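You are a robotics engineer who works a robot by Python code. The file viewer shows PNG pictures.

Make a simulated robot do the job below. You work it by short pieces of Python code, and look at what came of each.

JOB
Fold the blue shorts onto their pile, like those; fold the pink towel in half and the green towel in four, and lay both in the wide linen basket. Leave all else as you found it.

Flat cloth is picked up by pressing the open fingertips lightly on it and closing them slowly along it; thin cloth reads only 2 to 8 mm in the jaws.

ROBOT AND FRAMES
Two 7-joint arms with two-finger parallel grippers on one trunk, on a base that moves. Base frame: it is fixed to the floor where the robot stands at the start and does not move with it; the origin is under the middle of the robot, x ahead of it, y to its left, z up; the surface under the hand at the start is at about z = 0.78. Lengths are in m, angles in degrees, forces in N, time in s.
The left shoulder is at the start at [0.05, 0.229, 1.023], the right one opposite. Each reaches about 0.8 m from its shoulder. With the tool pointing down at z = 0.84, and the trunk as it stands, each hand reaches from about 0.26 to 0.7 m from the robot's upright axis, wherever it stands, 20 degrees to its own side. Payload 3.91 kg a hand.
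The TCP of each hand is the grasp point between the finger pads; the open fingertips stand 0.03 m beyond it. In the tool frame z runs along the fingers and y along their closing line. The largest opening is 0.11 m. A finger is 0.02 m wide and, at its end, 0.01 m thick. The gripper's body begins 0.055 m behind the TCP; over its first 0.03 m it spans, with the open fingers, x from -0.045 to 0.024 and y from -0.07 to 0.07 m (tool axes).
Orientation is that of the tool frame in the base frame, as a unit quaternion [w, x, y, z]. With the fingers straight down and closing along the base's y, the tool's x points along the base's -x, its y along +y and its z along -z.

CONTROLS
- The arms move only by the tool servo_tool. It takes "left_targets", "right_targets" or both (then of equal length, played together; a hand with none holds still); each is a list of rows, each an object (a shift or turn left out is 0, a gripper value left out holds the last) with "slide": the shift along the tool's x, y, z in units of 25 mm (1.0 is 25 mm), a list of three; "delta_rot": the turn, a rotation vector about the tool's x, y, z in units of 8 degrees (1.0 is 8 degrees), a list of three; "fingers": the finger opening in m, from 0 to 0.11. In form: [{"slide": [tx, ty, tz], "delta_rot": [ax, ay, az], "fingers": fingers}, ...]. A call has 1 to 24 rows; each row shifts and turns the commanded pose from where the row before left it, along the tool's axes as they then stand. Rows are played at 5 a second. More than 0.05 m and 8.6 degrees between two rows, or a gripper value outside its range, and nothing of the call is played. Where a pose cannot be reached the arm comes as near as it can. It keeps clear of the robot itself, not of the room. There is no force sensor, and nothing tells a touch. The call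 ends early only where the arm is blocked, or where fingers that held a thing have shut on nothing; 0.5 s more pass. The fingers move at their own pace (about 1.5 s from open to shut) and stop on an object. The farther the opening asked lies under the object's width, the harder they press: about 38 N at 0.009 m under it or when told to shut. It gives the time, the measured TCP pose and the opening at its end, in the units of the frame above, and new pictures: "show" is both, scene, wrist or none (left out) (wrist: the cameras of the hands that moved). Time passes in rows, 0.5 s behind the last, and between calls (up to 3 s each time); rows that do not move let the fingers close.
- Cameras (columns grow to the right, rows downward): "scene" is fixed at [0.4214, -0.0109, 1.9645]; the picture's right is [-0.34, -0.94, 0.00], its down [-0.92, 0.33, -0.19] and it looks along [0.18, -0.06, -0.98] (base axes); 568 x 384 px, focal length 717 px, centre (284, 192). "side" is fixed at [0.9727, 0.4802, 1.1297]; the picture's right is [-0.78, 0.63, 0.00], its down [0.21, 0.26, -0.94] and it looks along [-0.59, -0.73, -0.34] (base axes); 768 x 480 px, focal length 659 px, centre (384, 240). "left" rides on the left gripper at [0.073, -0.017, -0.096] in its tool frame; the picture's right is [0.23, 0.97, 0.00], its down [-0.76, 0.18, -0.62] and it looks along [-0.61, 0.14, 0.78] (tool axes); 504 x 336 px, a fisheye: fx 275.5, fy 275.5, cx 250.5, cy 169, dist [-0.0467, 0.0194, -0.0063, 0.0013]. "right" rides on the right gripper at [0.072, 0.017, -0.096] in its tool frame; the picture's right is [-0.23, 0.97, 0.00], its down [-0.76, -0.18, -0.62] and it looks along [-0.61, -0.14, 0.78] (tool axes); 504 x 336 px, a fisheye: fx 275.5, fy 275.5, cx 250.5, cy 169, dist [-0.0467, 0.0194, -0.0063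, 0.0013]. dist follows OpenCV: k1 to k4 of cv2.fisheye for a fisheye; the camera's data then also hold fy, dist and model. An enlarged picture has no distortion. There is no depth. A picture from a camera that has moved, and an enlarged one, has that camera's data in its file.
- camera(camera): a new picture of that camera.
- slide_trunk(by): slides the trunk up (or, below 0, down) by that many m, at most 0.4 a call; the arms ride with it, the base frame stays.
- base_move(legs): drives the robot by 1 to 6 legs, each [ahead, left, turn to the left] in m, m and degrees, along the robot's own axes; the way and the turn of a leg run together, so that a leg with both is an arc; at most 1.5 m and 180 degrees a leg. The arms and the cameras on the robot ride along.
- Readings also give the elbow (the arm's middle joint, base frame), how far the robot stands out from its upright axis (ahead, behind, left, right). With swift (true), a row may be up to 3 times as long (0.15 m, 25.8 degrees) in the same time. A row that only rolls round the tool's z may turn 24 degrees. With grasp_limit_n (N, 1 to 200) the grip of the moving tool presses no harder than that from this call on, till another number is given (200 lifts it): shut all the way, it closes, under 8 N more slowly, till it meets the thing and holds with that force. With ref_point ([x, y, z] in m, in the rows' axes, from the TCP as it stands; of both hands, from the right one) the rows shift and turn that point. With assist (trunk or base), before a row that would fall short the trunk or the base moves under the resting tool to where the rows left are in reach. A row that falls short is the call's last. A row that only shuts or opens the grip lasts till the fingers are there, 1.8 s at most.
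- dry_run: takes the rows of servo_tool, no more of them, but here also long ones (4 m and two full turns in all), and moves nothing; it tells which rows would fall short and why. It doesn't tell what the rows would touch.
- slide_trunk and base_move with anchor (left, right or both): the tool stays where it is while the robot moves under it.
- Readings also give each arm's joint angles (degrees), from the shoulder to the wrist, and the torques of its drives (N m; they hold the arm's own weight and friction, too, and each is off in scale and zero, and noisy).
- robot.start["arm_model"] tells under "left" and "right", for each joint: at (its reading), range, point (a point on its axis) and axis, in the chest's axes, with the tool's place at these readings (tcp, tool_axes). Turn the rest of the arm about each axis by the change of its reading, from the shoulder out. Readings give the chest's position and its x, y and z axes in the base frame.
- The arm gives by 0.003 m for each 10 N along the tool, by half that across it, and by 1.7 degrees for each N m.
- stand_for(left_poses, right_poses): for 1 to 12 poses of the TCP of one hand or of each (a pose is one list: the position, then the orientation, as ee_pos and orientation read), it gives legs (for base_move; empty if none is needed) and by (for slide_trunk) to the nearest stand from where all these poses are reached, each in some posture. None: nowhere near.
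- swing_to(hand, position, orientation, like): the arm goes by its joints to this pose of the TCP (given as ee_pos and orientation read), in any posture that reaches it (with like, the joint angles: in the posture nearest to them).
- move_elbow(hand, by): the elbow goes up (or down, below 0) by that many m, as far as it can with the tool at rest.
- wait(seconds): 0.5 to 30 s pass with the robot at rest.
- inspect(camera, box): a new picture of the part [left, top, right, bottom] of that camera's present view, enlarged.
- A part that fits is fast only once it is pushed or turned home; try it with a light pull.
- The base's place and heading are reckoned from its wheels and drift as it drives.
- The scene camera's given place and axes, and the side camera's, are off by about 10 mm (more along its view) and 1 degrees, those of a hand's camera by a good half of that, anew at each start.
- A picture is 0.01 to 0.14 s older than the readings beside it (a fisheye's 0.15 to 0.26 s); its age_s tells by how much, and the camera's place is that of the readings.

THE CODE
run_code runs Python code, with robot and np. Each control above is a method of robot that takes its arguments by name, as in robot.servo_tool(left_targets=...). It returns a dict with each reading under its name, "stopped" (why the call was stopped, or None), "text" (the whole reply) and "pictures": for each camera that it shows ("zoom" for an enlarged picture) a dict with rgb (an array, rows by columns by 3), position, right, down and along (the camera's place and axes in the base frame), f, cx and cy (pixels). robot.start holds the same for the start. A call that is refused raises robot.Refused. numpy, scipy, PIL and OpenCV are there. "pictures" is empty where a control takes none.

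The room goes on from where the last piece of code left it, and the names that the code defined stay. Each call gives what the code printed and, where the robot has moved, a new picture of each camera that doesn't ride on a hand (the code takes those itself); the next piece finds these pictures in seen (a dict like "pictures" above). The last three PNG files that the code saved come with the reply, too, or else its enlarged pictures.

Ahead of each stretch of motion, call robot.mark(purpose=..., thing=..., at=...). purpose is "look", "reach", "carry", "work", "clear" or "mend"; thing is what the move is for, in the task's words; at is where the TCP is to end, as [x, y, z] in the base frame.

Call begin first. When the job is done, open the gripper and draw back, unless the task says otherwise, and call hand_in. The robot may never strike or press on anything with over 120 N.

Request:
begin()

```text
The code runs in /workdir/runs/start0.
clock: 0.0
left_ee_pos: [0.5231, 0.1678, 0.9254]
left_orientation: [0.0, -0.004, 1.0, -0.003]
left_width: 0.11
left_joint angles: [101.3, 33.2, -90.5, 82.2, 98.9, -96.7, 50.0]
left_joint torques: [12.79, -0.29, 5.04, -0.89, -0.01, -0.09, 0.08]
left_elbow: [0.315, 0.382, 1.0759]
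right_ee_pos: [0.3429, -0.2366, 0.9592]
right_orientation: [-0.003, 0.003, 1.0, -0.003]
right_width: 0.11
right_joint angles: [118.7, 61.6, -96.3, 124.4, -67.8, 98.4, -116.2]
right_joint torques: [9.61, -3.55, 6.74, -2.68, 0.01, -0.01, 0.05]
right_elbow: [0.1962, -0.4921, 1.101]
trunk travel left (down, up): [-0.243, 0.26]
robot x, y, heading: [-0.002, 0.0003, 0.1]
stands out: [0.57, 0.3, 0.44, 0.55]
chest position: [-0.0001, 0.0, 1.0231]
chest axes: [[1.0, 0.0, 0.0], [0.0, 1.0, 0.0], [0.0, 0.0, 1.0]]
at 0 s; pictures: scene, side
```

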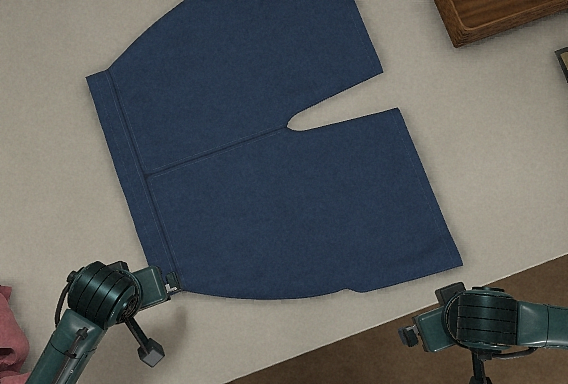

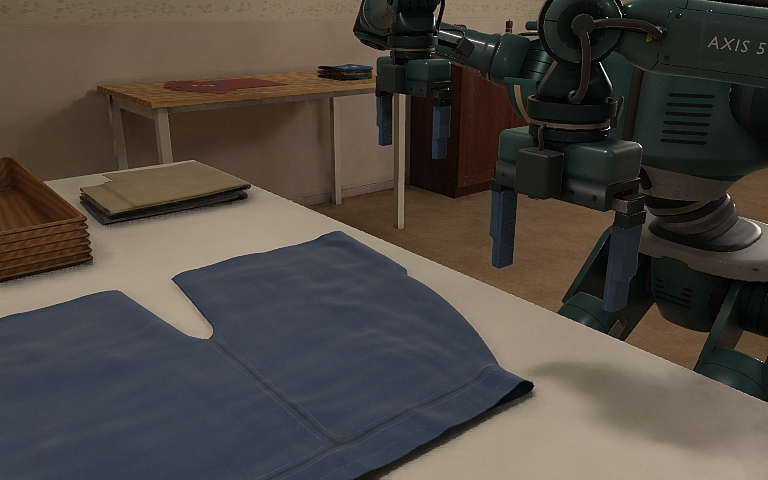

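```python
import numpy as np, cv2
from PIL import Image
print(robot.start.keys())
print(robot.start['arm_model'])
P={}
for c in ['scene','side','left','right']:
    r=robot.camera(camera=c)
    p=r['pictures'][c]; P[c]=p
    print(c,{k:v for k,v in p.items() if k!='rgb'})
def sv(name,rgb,s=1):
    im=Image.fromarray(rgb)
    if s!=1: im=im.resize((int(im.width*s),int(im.height*s)),Image.LANCZOS)
    im.save(name)
sv('left.png',P['left']['rgb'],2); sv('right.png',P['right']['rgb'],2); sv('scene.png',P['scene']['rgb'],2)
print(r['text'])
```

```text
dict_keys(['stopped', 'text', 'clock', 'left_ee_pos', 'left_orientation', 'left_width', 'left_joint angles', 'left_joint torques', 'left_elbow', 'right_ee_pos', 'right_orientation', 'right_width', 'right_joint angles', 'right_joint torques', 'right_elbow', 'trunk travel left (down, up)', 'robot x, y, heading', 'stands out', 'chest position', 'chest axes', 'pictures', 'arm_model'])
{'left': {'at': [101.34, 33.21, -90.52, 82.24, 98.85, -96.71, 50.04], 'range': [[-66.0, 170.0], [-23.0, 147.0], [-147.0, 147.0], [2.0, 144.0], [-164.0, 164.0], [-115.0, 115.0], [-172.0, 172.0]], 'point': [[0.05, 0.1646, 0.0], [0.05, 0.229, 0.0], [0.1263, 0.2799, 0.0153], [0.3151, 0.3821, 0.053], [0.3917, 0.3227, 0.0675], [0.5233, 0.1687, 0.092], [0.5233, 0.1685, 0.037]], 'axis': [[0.0, -1.0, 0.0], [-0.1967, 0.0, 0.9805], [-0.8203, -0.5478, -0.1646], [0.1918, 0.0076, -0.9814], [-0.6447, 0.755, -0.1202], [-0.7607, -0.6491, 0.0031], [0.0001, 0.0046, 1.0]], 'slides': [False, False, False, False, False, False, False], 'tcp': [0.5232, 0.1678, -0.098], 'tool_axes': [[-1.0, -0.0089, 0.0002], [-0.0089, 0.9999, -0.0046], [-0.0001, -0.0046, -1.0]]}, 'right': {'at': [118.74, 61.63, -96.34, 124.4, -67.8, 98.37, -116.17], 'range': [[-66.0, 170.0], [-23.0, 147.0],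 [-147.0, 147.0], [2.0, 144.0], [-164.0, 164.0], [-115.0, 115.0], [-172.0, 172.0]], 'point': [[0.05, -0.1646, 0.0], [0.05, -0.229, 0.0], [0.0887, -0.3108, 0.0212], [0.1955, -0.4923, 0.0773], [0.254, -0.4164, 0.098], [0.344, -0.2355, 0.1261], [0.3437, -0.2358, 0.0711]], 'axis': [[0.0, -1.0, 0.0], [0.4809, 0.0, -0.8768], [0.4166, -0.8799, 0.2285], [-0.3928, 0.0524, 0.9181], [0.4411, 0.8868, 0.1381], [-0.8955, 0.445, 0.003], [-0.0061, -0.0054, -1.0]], 'slides': [False, False, False, False, False, False, False], 'tcp': [0.3428, -0.2365, -0.0638], 'tool_axes': [[-1.0, 0.0044, 0.006], [0.0043, 1.0, -0.0054], [-0.0061, -0.0054, -1.0]]}}
scene {'position': array([ 0.4214, -0.0109,  1.9645]), 'right': array([-0.3371, -0.9415,  0.    ]), 'down': array([-0.9243,  0.3309, -0.1904]), 'along': array([ 0.1792, -0.0642, -0.9817]), 'f': 716.6, 'cx': 284.0, 'cy': 192.0, 'age_s': 0.027}
side {'position': array([0.9727, 0.4802, 1.1297]), 'right': array([-0.778 ,  0.6283,  0.    ]), 'down': array([ 0.2107,  0.2609, -0.9421]), 'along': array([-0.5919, -0.7329, -0.3354]), 'f': 659.4, 'cx': 384.0, 'cy': 240.0, 'age_s': 0.04}
left {'position': array([0.4507, 0.1505, 1.0211]), 'right': array([-0.2349,  0.972 , -0.0038]), 'down': array([0.7605, 0.1862, 0.622 ]), 'along': array([ 0.6053,  0.1432, -0.783 ]), 'f': 275.5, 'cx': 250.5, 'cy': 169.0, 'fy': 275.5, 'dist': array([-0.0467,  0.0194, -0.0063,  0.0013]), 'model': 'fisheye', 'age_s': 0.215}
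right {'position': array([ 0.2719, -0.2197,  1.0563]), 'right': array([ 0.2323,  0.9726, -0.0062]), 'down': array([ 0.7647, -0.1787,  0.6191]), 'along': array([ 0.601 , -0.1486, -0.7852]), 'f': 275.5, 'cx': 250.5, 'cy': 169.0, 'fy': 275.5, 'dist': array([-0.0467,  0.0194, -0.0063,  0.0013]), 'model': 'fisheye', 'age_s': 0.183}
taken
at 0 s; pictures: left.png, right.png, scene.png
```

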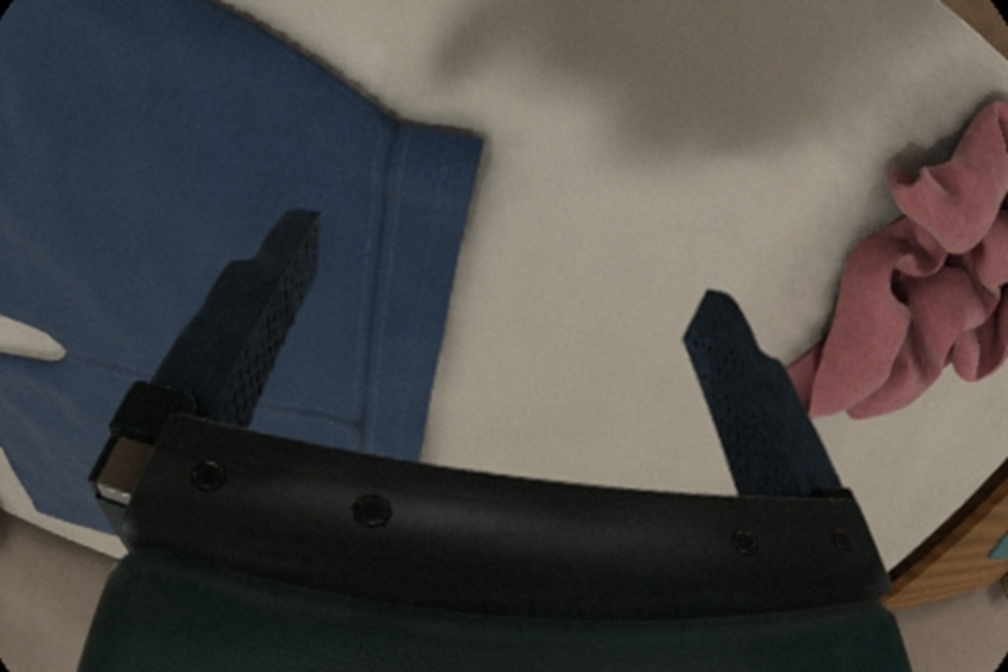

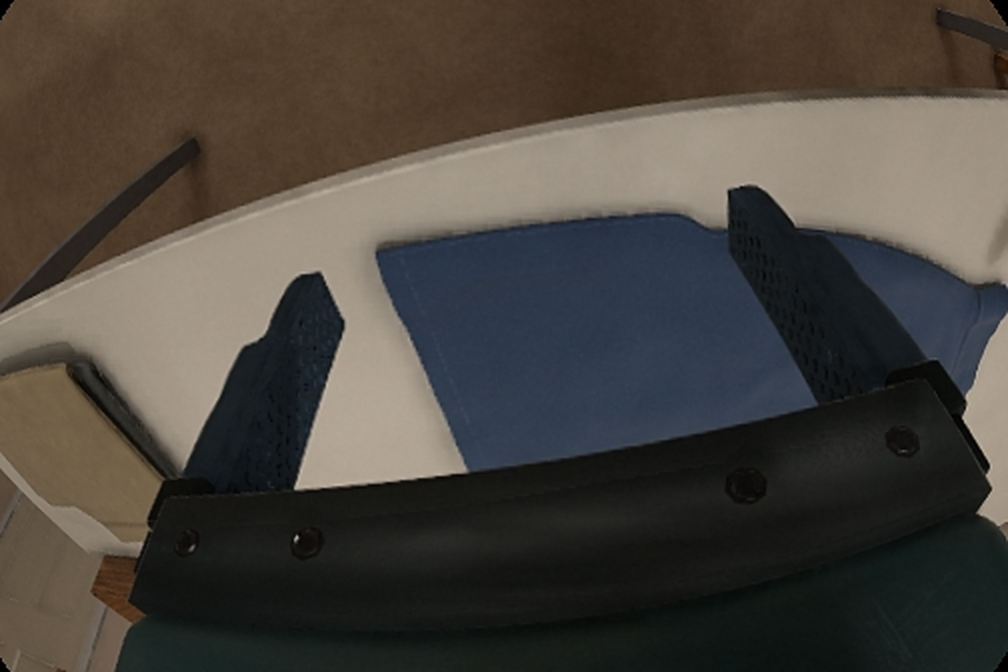

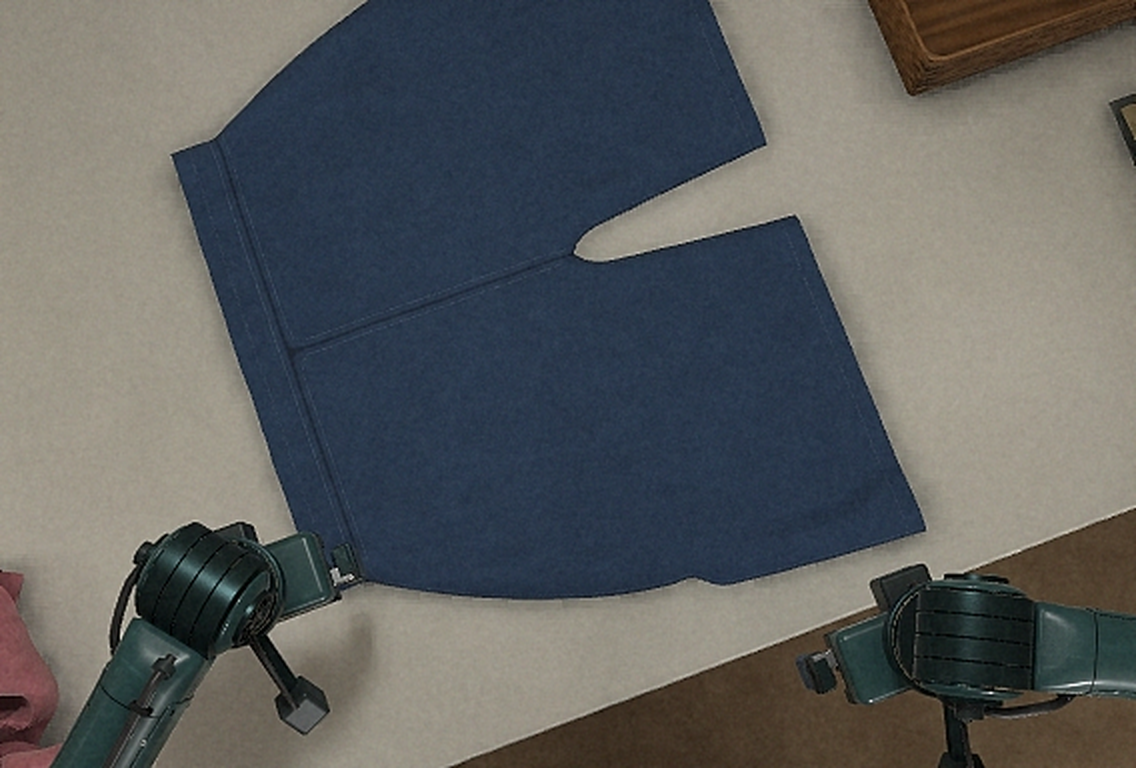

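```python
r=robot.inspect(camera='side',box=[60,140,270,250]); z1=r['pictures']['zoom']; print(z1['rgb'].shape,{k:v for k,v in z1.items() if k!='rgb'})
r=robot.inspect(camera='side',box=[90,40,400,140]); z2=r['pictures']['zoom']
r=robot.inspect(camera='right',box=[0,140,130,336]); z3=r['pictures']['zoom']
sv('a.png',z1['rgb']);sv('b.png',z2['rgb']);sv('c.png',z3['rgb'])
```

```text
(480, 768, 3) {'position': array([0.9727, 0.4802, 1.1297]), 'right': array([-0.778 ,  0.6283,  0.    ]), 'down': array([ 0.2107,  0.2609, -0.9421]), 'along': array([-0.5919, -0.7329, -0.3354]), 'f': 2411.5, 'cx': 1184.9, 'cy': 404.6, 'age_s': 0.04}
at 0 s; pictures: a.png, b.png, c.png
```

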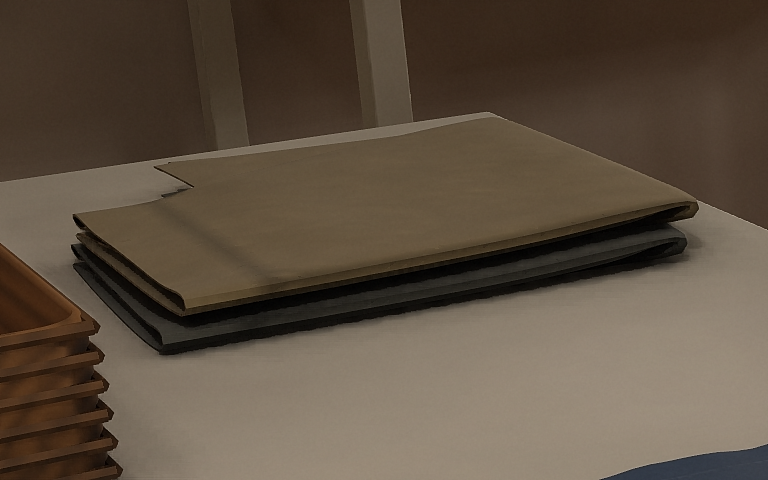

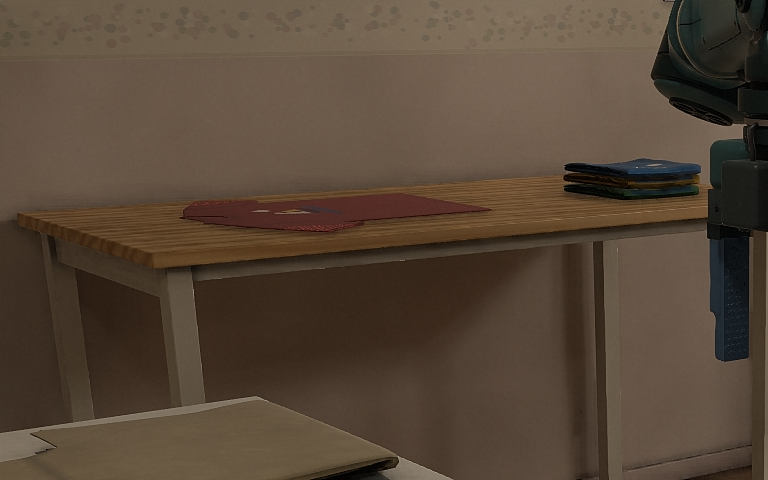

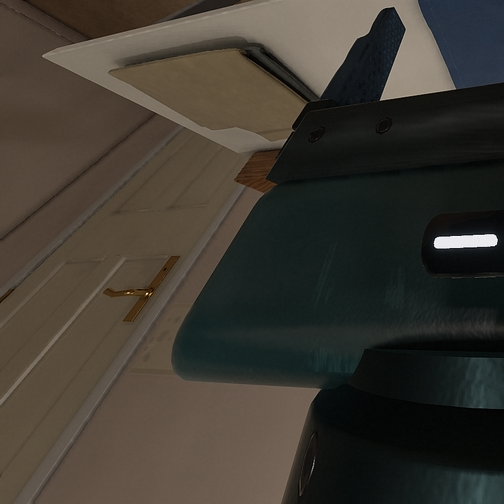

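```python
r=robot.inspect(camera='left',box=[380,0,504,200]); z1=r['pictures']['zoom']
r=robot.inspect(camera='left',box=[400,180,504,336]); z2=r['pictures']['zoom']
r=robot.inspect(camera='right',box=[400,0,504,120]); z3=r['pictures']['zoom']
sv('a.png',z1['rgb'],1.5);sv('b.png',z2['rgb'],1.5);sv('c.png',z3['rgb'],1.5)
```

```text
at 0 s; pictures: a.png, b.png, c.png
```

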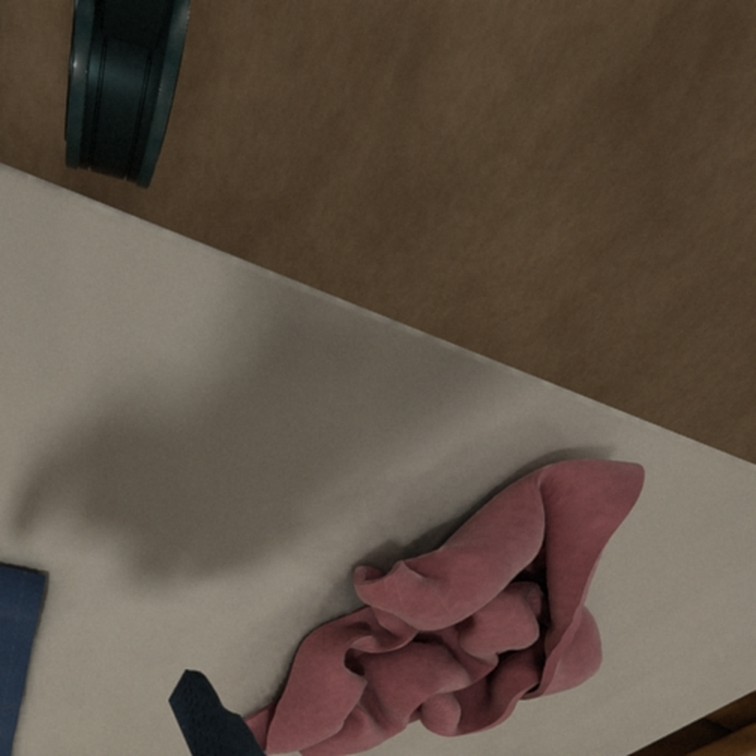

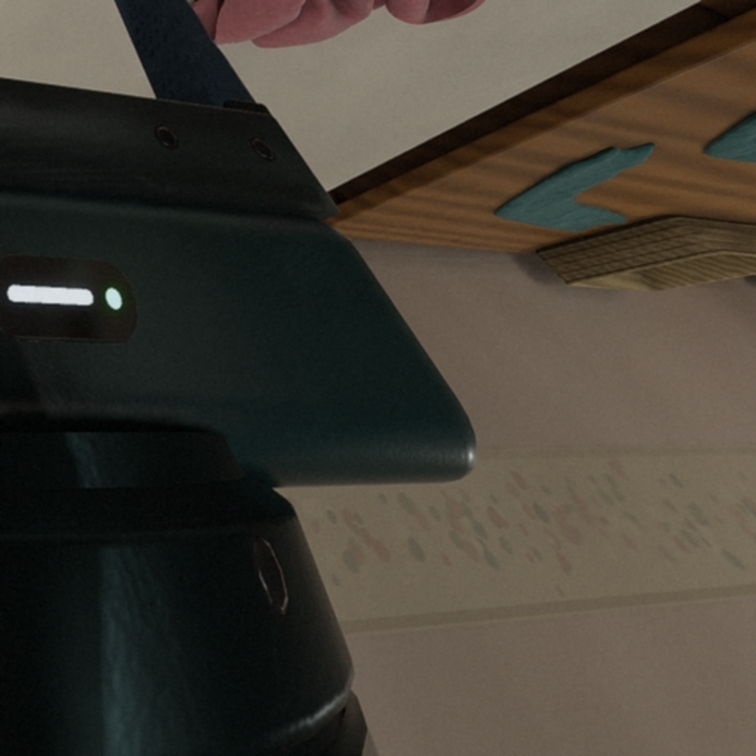

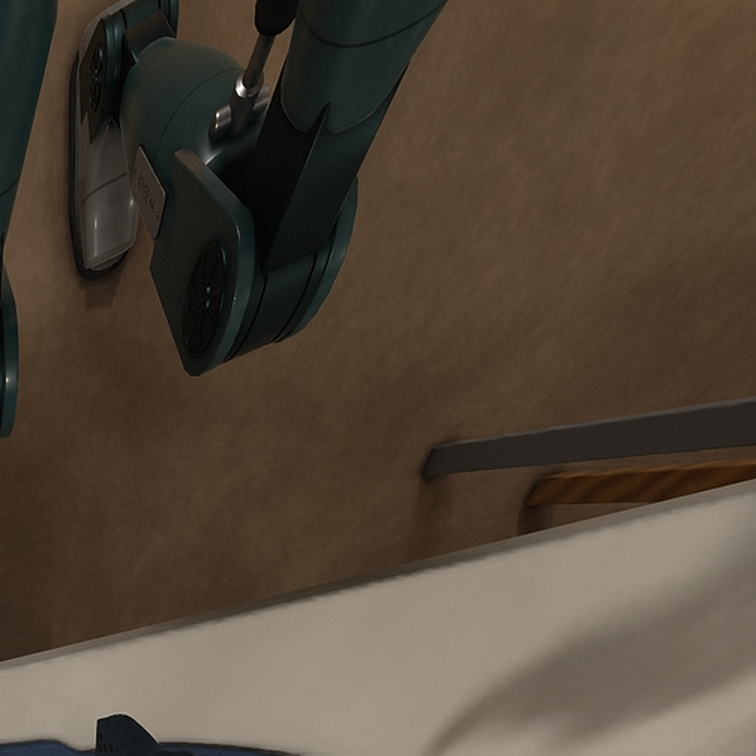

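```python
r=robot.inspect(camera='side',box=[70,160,198,240]); z1=r['pictures']['zoom']
r=robot.inspect(camera='side',box=[140,145,268,225]); z2=r['pictures']['zoom']
r=robot.inspect(camera='right',box=[0,160,100,280]); z3=r['pictures']['zoom']
def br(rgb,g=0.6): return (255*(rgb/255.)**g).astype(np.uint8)
sv('a.png',br(z1['rgb']),1.5);sv('b.png',br(z2['rgb']),1.5);sv('c.png',br(z3['rgb']),2)
```

```text
at 0 s; pictures: a.png, b.png, c.png
```

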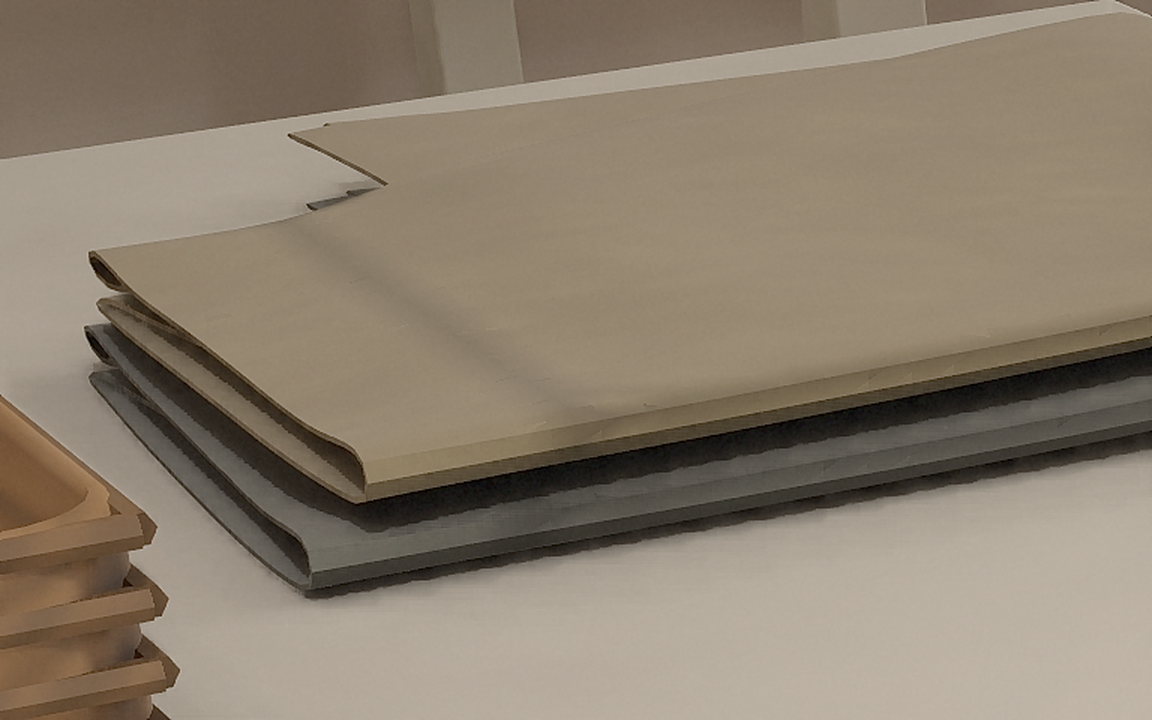

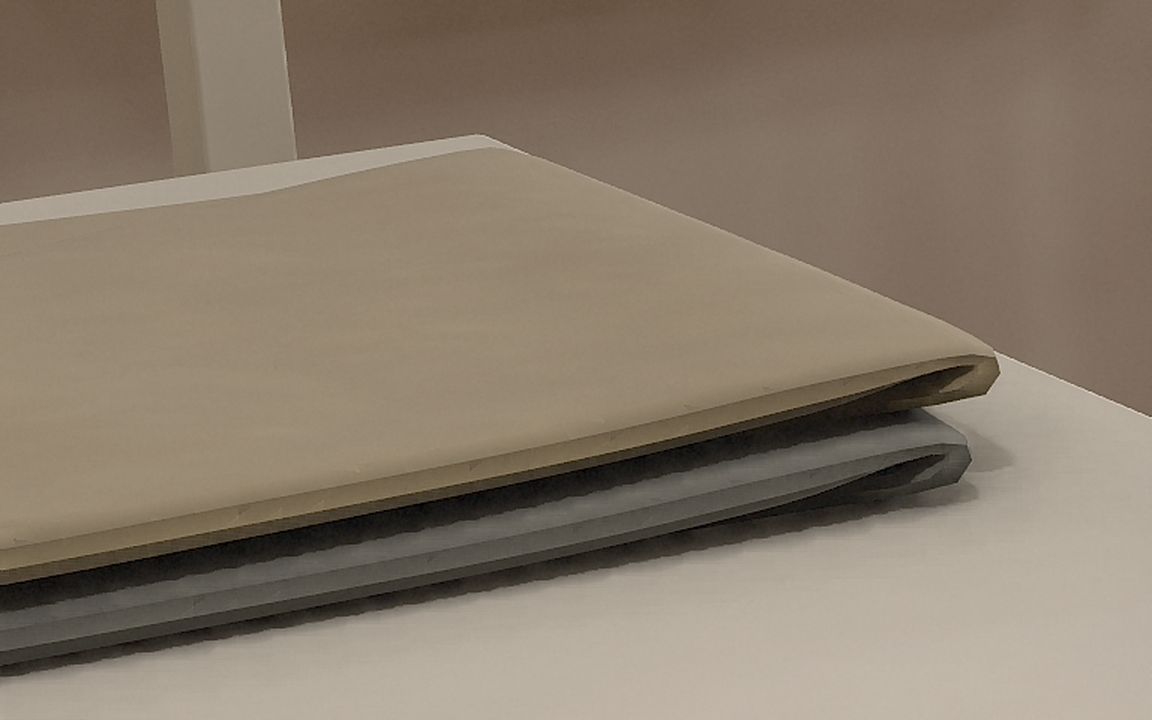

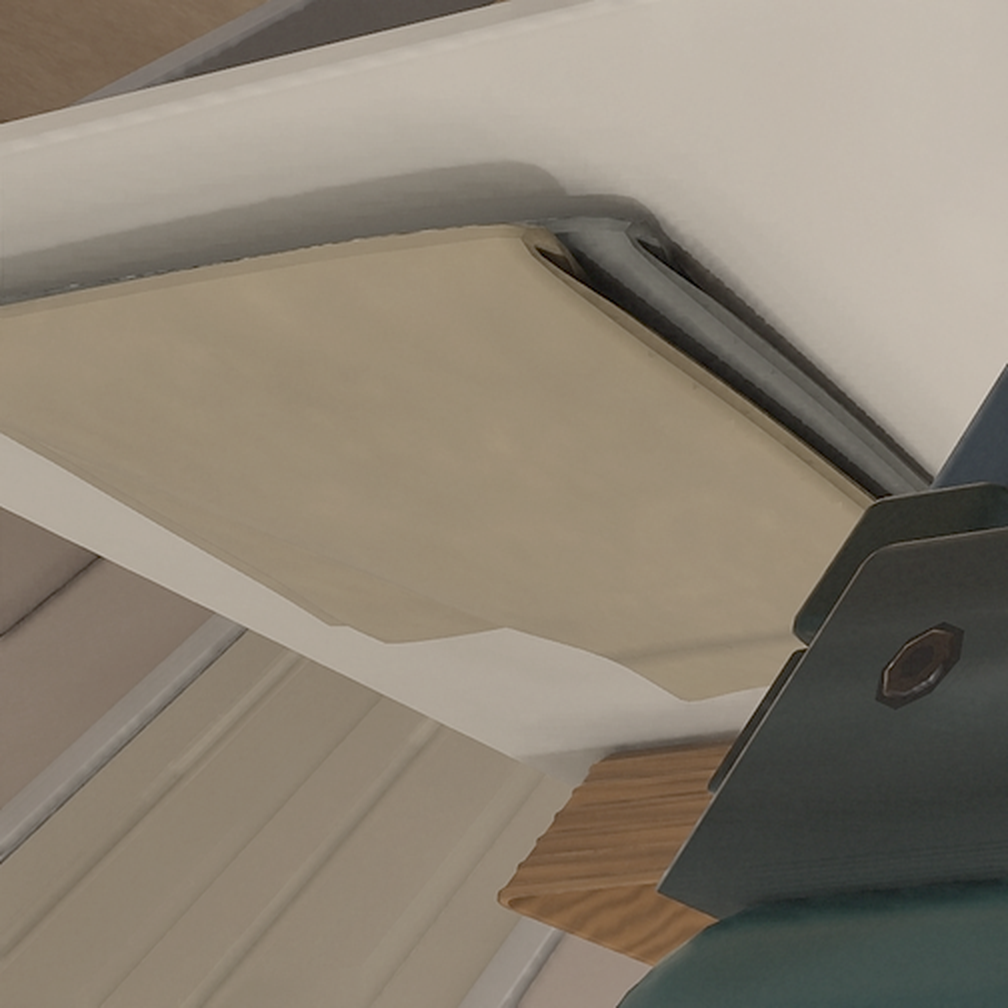

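```python
from scipy.spatial.transform import Rotation as Rot
def ray(p,u,v):
    x=(u-p['cx'])/p['f']; y=(v-p['cy'])/p.get('fy',p['f'])
    if p.get('model')=='fisheye':
        td=np.hypot(x,y); k=p['dist']; t=td
        for _ in range(20):
            t=t-(t*(1+k[0]*t**2+k[1]*t**4+k[2]*t**6+k[3]*t**8)-td)/(1+3*k[0]*t**2+5*k[1]*t**4+7*k[2]*t**6+9*k[3]*t**8)
        s=np.sin(t)/max(td,1e-9); d=np.array([x*s,y*s,np.cos(t)])
    else: d=np.array([x,y,1.])
    w=d[0]*np.array(p['right'])+d[1]*np.array(p['down'])+d[2]*np.array(p['along'])
    return w/np.linalg.norm(w)
def hit(p,u,v,z=0.78):
    d=ray(p,u,v); o=np.array(p['position']); return o+d*(z-o[2])/d[2]
def proj(p,X):
    X=np.asarray(X,float); D=X-np.array(p['position'])
    x=D@np.array(p['right']);y=D@np.array(p['down']);z=D@np.array(p['along'])
    if p.get('model')=='fisheye':
        r=np.hypot(x,y); t=np.arctan2(r,z); k=p['dist']
        td=t*(1+k[0]*t**2+k[1]*t**4+k[2]*t**6+k[3]*t**8); s=td/np.maximum(r,1e-9)
        s=np.where(t>1.45,1e5,s)
        return np.stack([p['cx']+p['f']*x*s,p['cy']+p.get('fy',p['f'])*y*s],-1)
    z=np.where(z>1e-3,z,1e-6)
    return np.stack([p['cx']+p['f']*x/z,p['cy']+p.get('fy',p['f'])*y/z],-1)
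def tri(*obs):
    A=np.zeros((3,3));b=np.zeros(3)
    for p,u,v in obs:
        d=ray(p,u,v);M=np.eye(3)-np.outer(d,d);A+=M;b+=M@np.array(p['position'])
    X=np.linalg.solve(A,b)
    res=[np.linalg.norm(np.cross(X-np.array(p['position']),ray(p,u,v))) for p,u,v in obs]
    return X.round(4),np.round(res,4)
def ortho(p,xr,yr,z=0.78,res=0.001,grid=0.1,g=0.75):
    # picture: up = +x, left = +y
    xs=np.arange(xr[1],xr[0],-res); ys=np.arange(yr[1],yr[0],-res)
    X,Y=np.meshgrid(xs,ys,indexing='ij')
    uv=proj(p,np.stack([X,Y,np.full_like(X,z)],-1)).astype(np.float32)
    im=cv2.remap(p['rgb'],uv[...,0],uv[...,1],cv2.INTER_CUBIC,borderValue=(0,0,0))
    im=np.ascontiguousarray(br(im,g))
    if grid:
        ov=im.copy()
        for x in np.arange(np.ceil(xr[0]/grid),xr[1]/grid+1e-6)*grid:
            r=int(round((xr[1]-x)/res)); cv2.line(ov,(0,r),(im.shape[1],r),(255,255,0),1)
        for y in np.arange(np.ceil(yr[0]/grid),yr[1]/grid+1e-6)*grid:
            c=int(round((yr[1]-y)/res)); cv2.line(ov,(c,0),(c,im.shape[0]),(255,255,0),1)
        im=cv2.addWeighted(ov,0.3,im,0.7,0)
        for x in np.arange(np.ceil(xr[0]/grid),xr[1]/grid+1e-6)*grid:
            r=int(round((xr[1]-x)/res)); cv2.putText(im,'%.2f'%x,(2,r-2),0,0.4,(255,255,0),1)
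        for y in np.arange(np.ceil(yr[0]/grid),yr[1]/grid+1e-6)*grid:
            c=int(round((yr[1]-y)/res)); cv2.putText(im,'%.2f'%y,(c+2,12),0,0.4,(0,255,255),1)
    return im
S=P['scene'];D=P['side'];L=P['left'];R=P['right']
print('hem near outer',tri((S,462.5,265.5),(D,339,231),(R,188,125)))
print('hem near inner',tri((S,398,107.5),(D,172,278)))
print('hem far inner',tri((S,383,72),(D,116,290)))
print('crotch',tri((S,287,126),(D,211,339),(L,33,176)))
print('waist near',tri((D,534,385),(L,241.5,69)))
for n,uv in dict(hno=(462.5,265.5),hni=(398,107.5),hfi=(383,72),cr=(287,126),wf=(86,77),edge1=(225,383),edge2=(567,254)).items(): print(n,hit(S,*uv).round(3))
print(hit(D,534,388),hit(L,241.5,69))
sv('a.png',ortho(S,(0.25,1.15),(-0.6,0.5)))
sv('b.png',ortho(D,(0.25,1.15),(-0.95,0.35),res=0.0012))
sv('c.png',ortho(L,(0.2,1.6),(-0.3,1.6),res=0.0016))
```

```text
hem near outer (array([ 0.4114, -0.3249,  0.7899]), array([0.011 , 0.006 , 0.0117]))
hem near inner (array([ 0.6978, -0.3135,  0.7983]), array([0.0095, 0.0095]))
hem far inner (array([ 0.7668, -0.3136,  0.8   ]), array([0.0073, 0.0073]))
crotch (array([ 0.7297, -0.1262,  0.7898]), array([0.0124, 0.009 , 0.0085]))
waist near (array([0.5248, 0.1554, 0.7945]), array([0.0044, 0.0044]))
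hno [ 0.422 -0.324  0.78 ]
hni [ 0.711 -0.323  0.78 ]
hfi [ 0.78  -0.322  0.78 ]
cr [ 0.744 -0.132  0.78 ]
wf [0.945 0.167 0.78 ]
edge1 [0.376 0.106 0.78 ]
edge2 [ 0.381 -0.494  0.78 ]
[0.51125916 0.14037004 0.78      ] [0.52688459 0.15960195 0.78      ]
at 0 s; pictures: a.png, b.png, c.png
```

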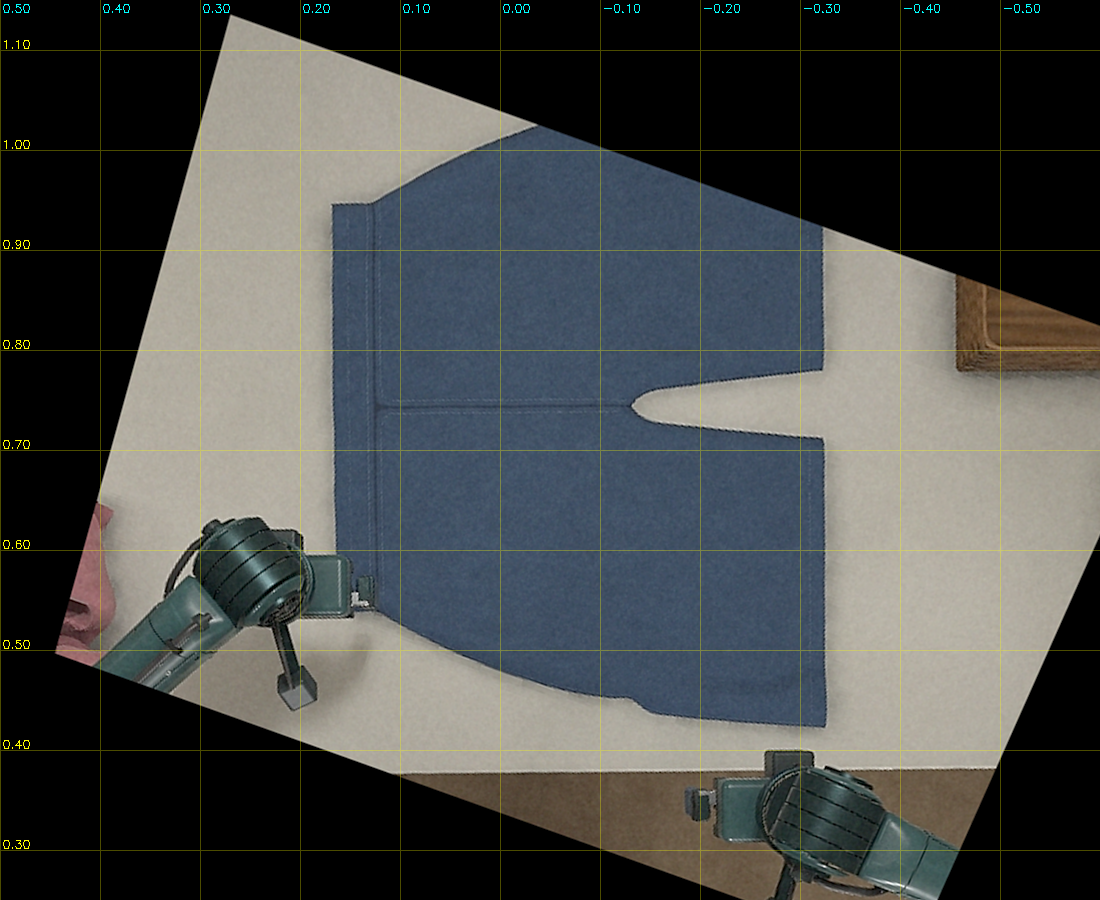

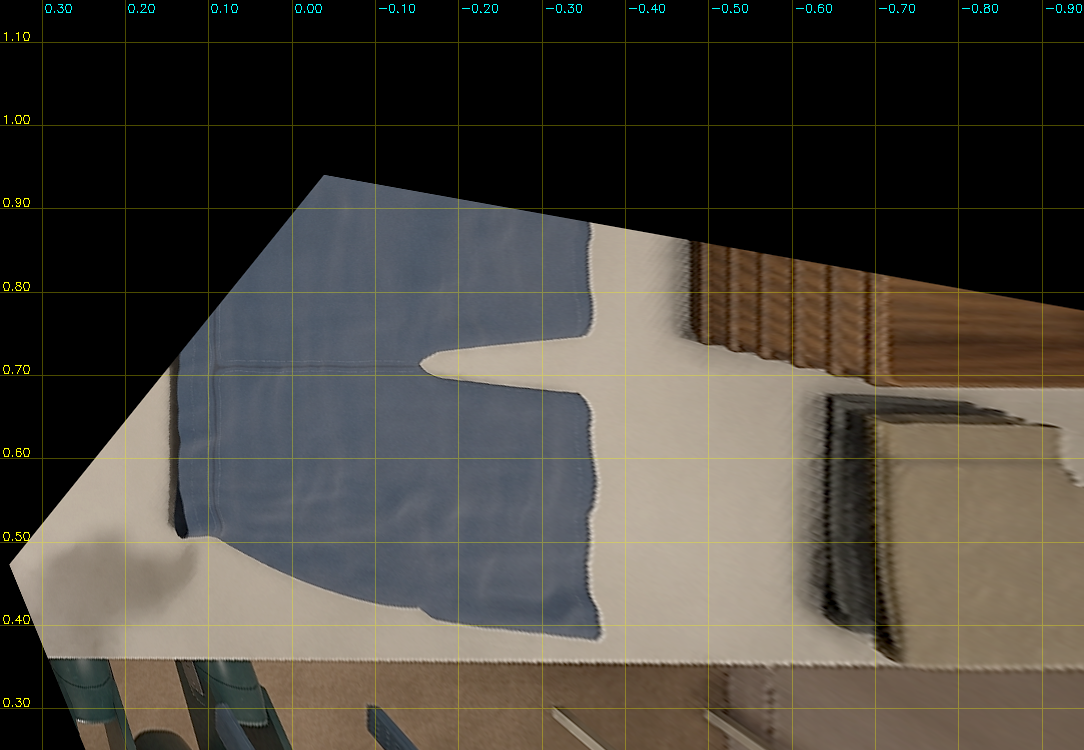

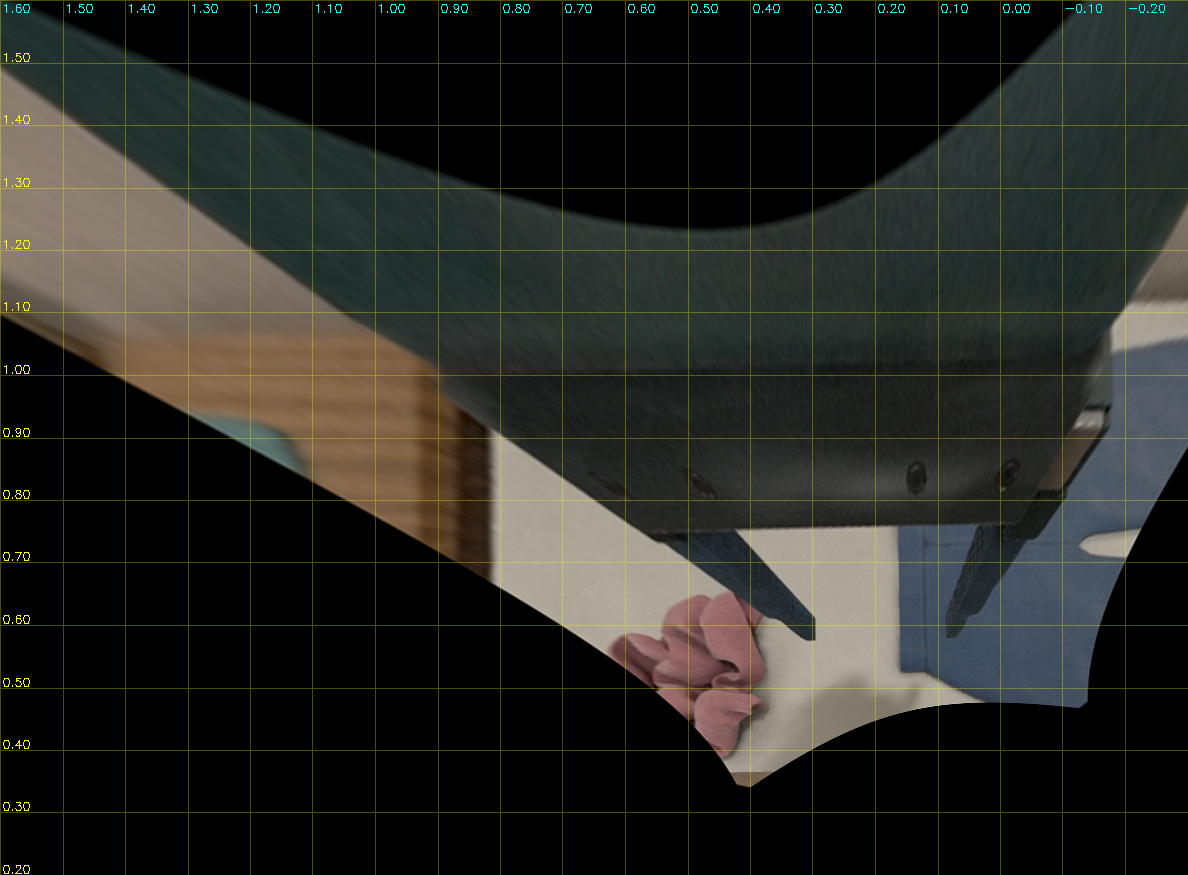

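```python
Z=[]
for cam,box in [('left',[470,100,504,336]),('left',[464,225,504,295]),('left',[440,0,504,336])]:
    r=robot.inspect(camera=cam,box=box); z=r['pictures']['zoom']; Z.append(z); print({k:v for k,v in z.items() if k!='rgb'})
for n,z in zip('abc',Z): sv(n+'.png',br(z['rgb'][::-1,::-1],0.7),2)
```

```text
{'position': array([0.4507, 0.1505, 1.0211]), 'right': array([-0.2349,  0.972 , -0.0038]), 'down': array([0.7605, 0.1862, 0.622 ]), 'along': array([ 0.6053,  0.1432, -0.783 ]), 'f': 198.4, 'cx': 78.3, 'cy': 78.3, 'age_s': 0.215}
{'position': array([0.4507, 0.1505, 1.0211]), 'right': array([-0.2349,  0.972 , -0.0038]), 'down': array([0.7605, 0.1862, 0.622 ]), 'along': array([ 0.6053,  0.1432, -0.783 ]), 'f': 872.7, 'cx': -907.0, 'cy': -217.6, 'age_s': 0.215}
{'position': array([0.4507, 0.1505, 1.0211]), 'right': array([-0.2349,  0.972 , -0.0038]), 'down': array([0.7605, 0.1862, 0.622 ]), 'along': array([ 0.6053,  0.1432, -0.783 ]), 'f': 117.5, 'cx': 251.8, 'cy': 251.8, 'age_s': 0.215}
at 0 s; pictures: a.png, b.png, c.png
```

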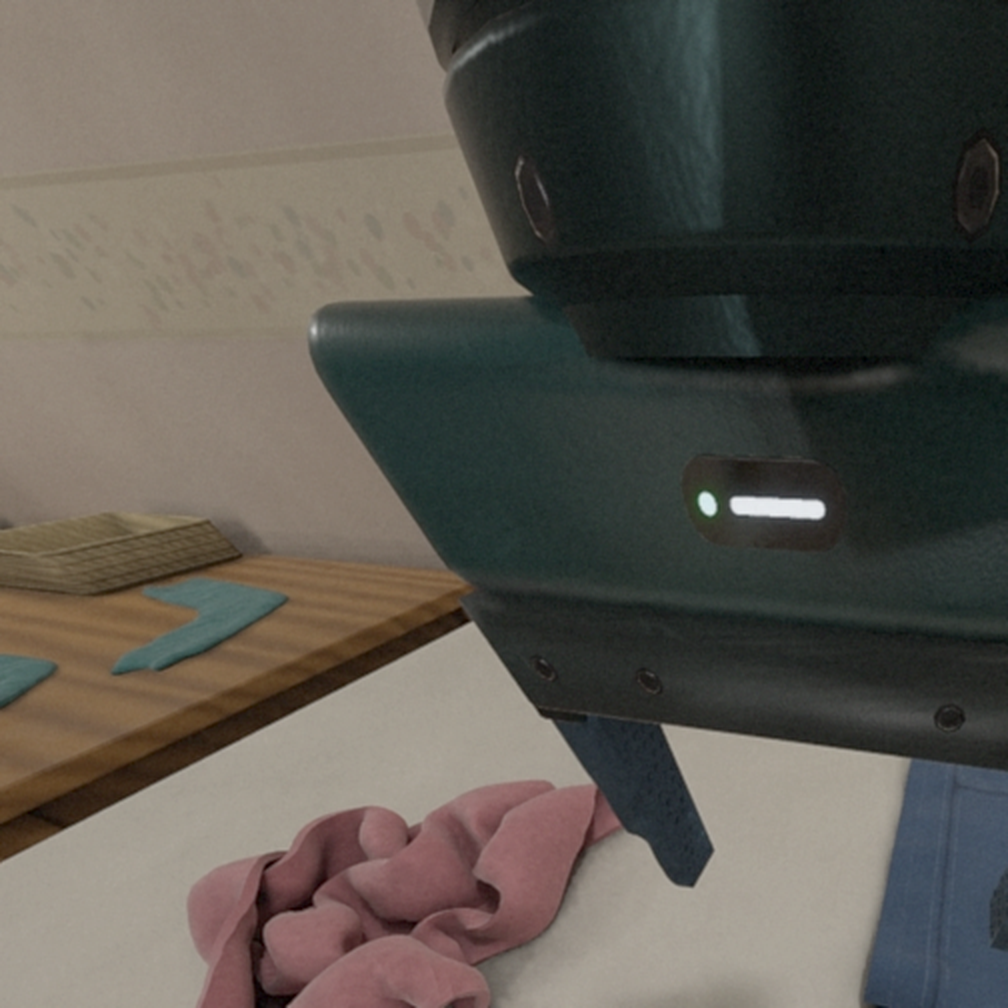

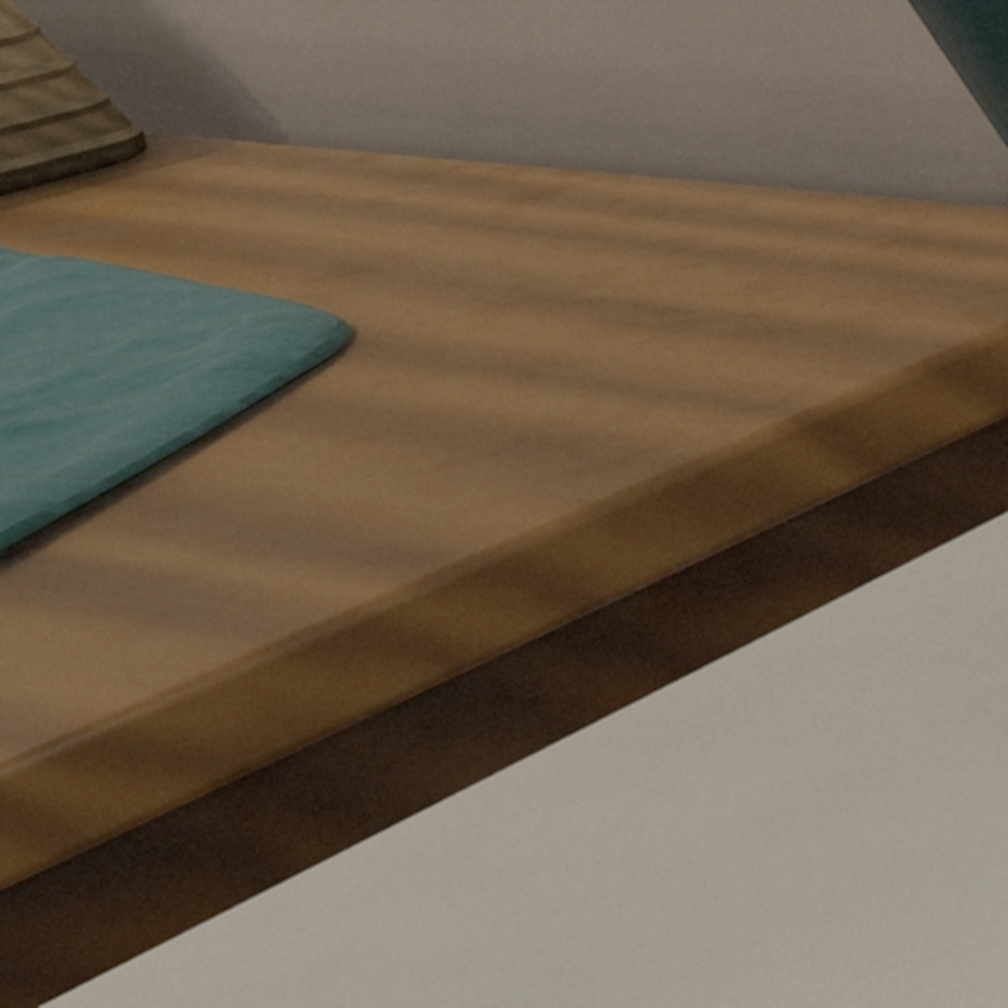

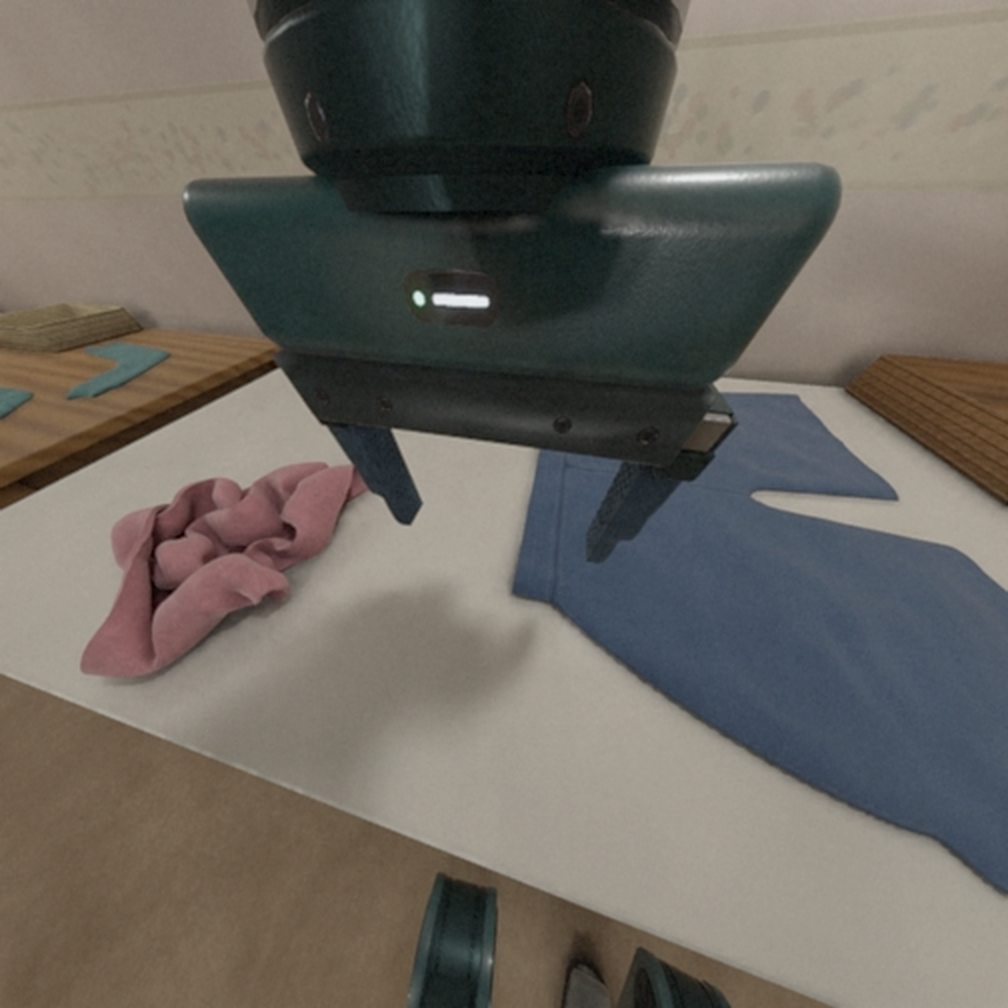

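```python
LW=Z[2]
r=robot.inspect(camera='right',box=[0,0,504,336]); RW=r['pictures']['zoom']; print({k:v for k,v in RW.items() if k!='rgb'})
r=robot.inspect(camera='side',box=[380,0,768,240]); z=r['pictures']['zoom']
sv('a.png',br(RW['rgb'][::-1,::-1],0.7),2); sv('b.png',br(z['rgb'],0.6),1.5)
sv('c.png',ortho(LW,(0.2,1.3),(-0.5,1.0),res=0.0013))
```

```text
{'position': array([ 0.2719, -0.2197,  1.0563]), 'right': array([ 0.2323,  0.9726, -0.0062]), 'down': array([ 0.7647, -0.1787,  0.6191]), 'along': array([ 0.601 , -0.1486, -0.7852]), 'f': 117.5, 'cx': 251.8, 'cy': 251.8, 'age_s': 0.183}
at 0 s; pictures: a.png, b.png, c.png
```

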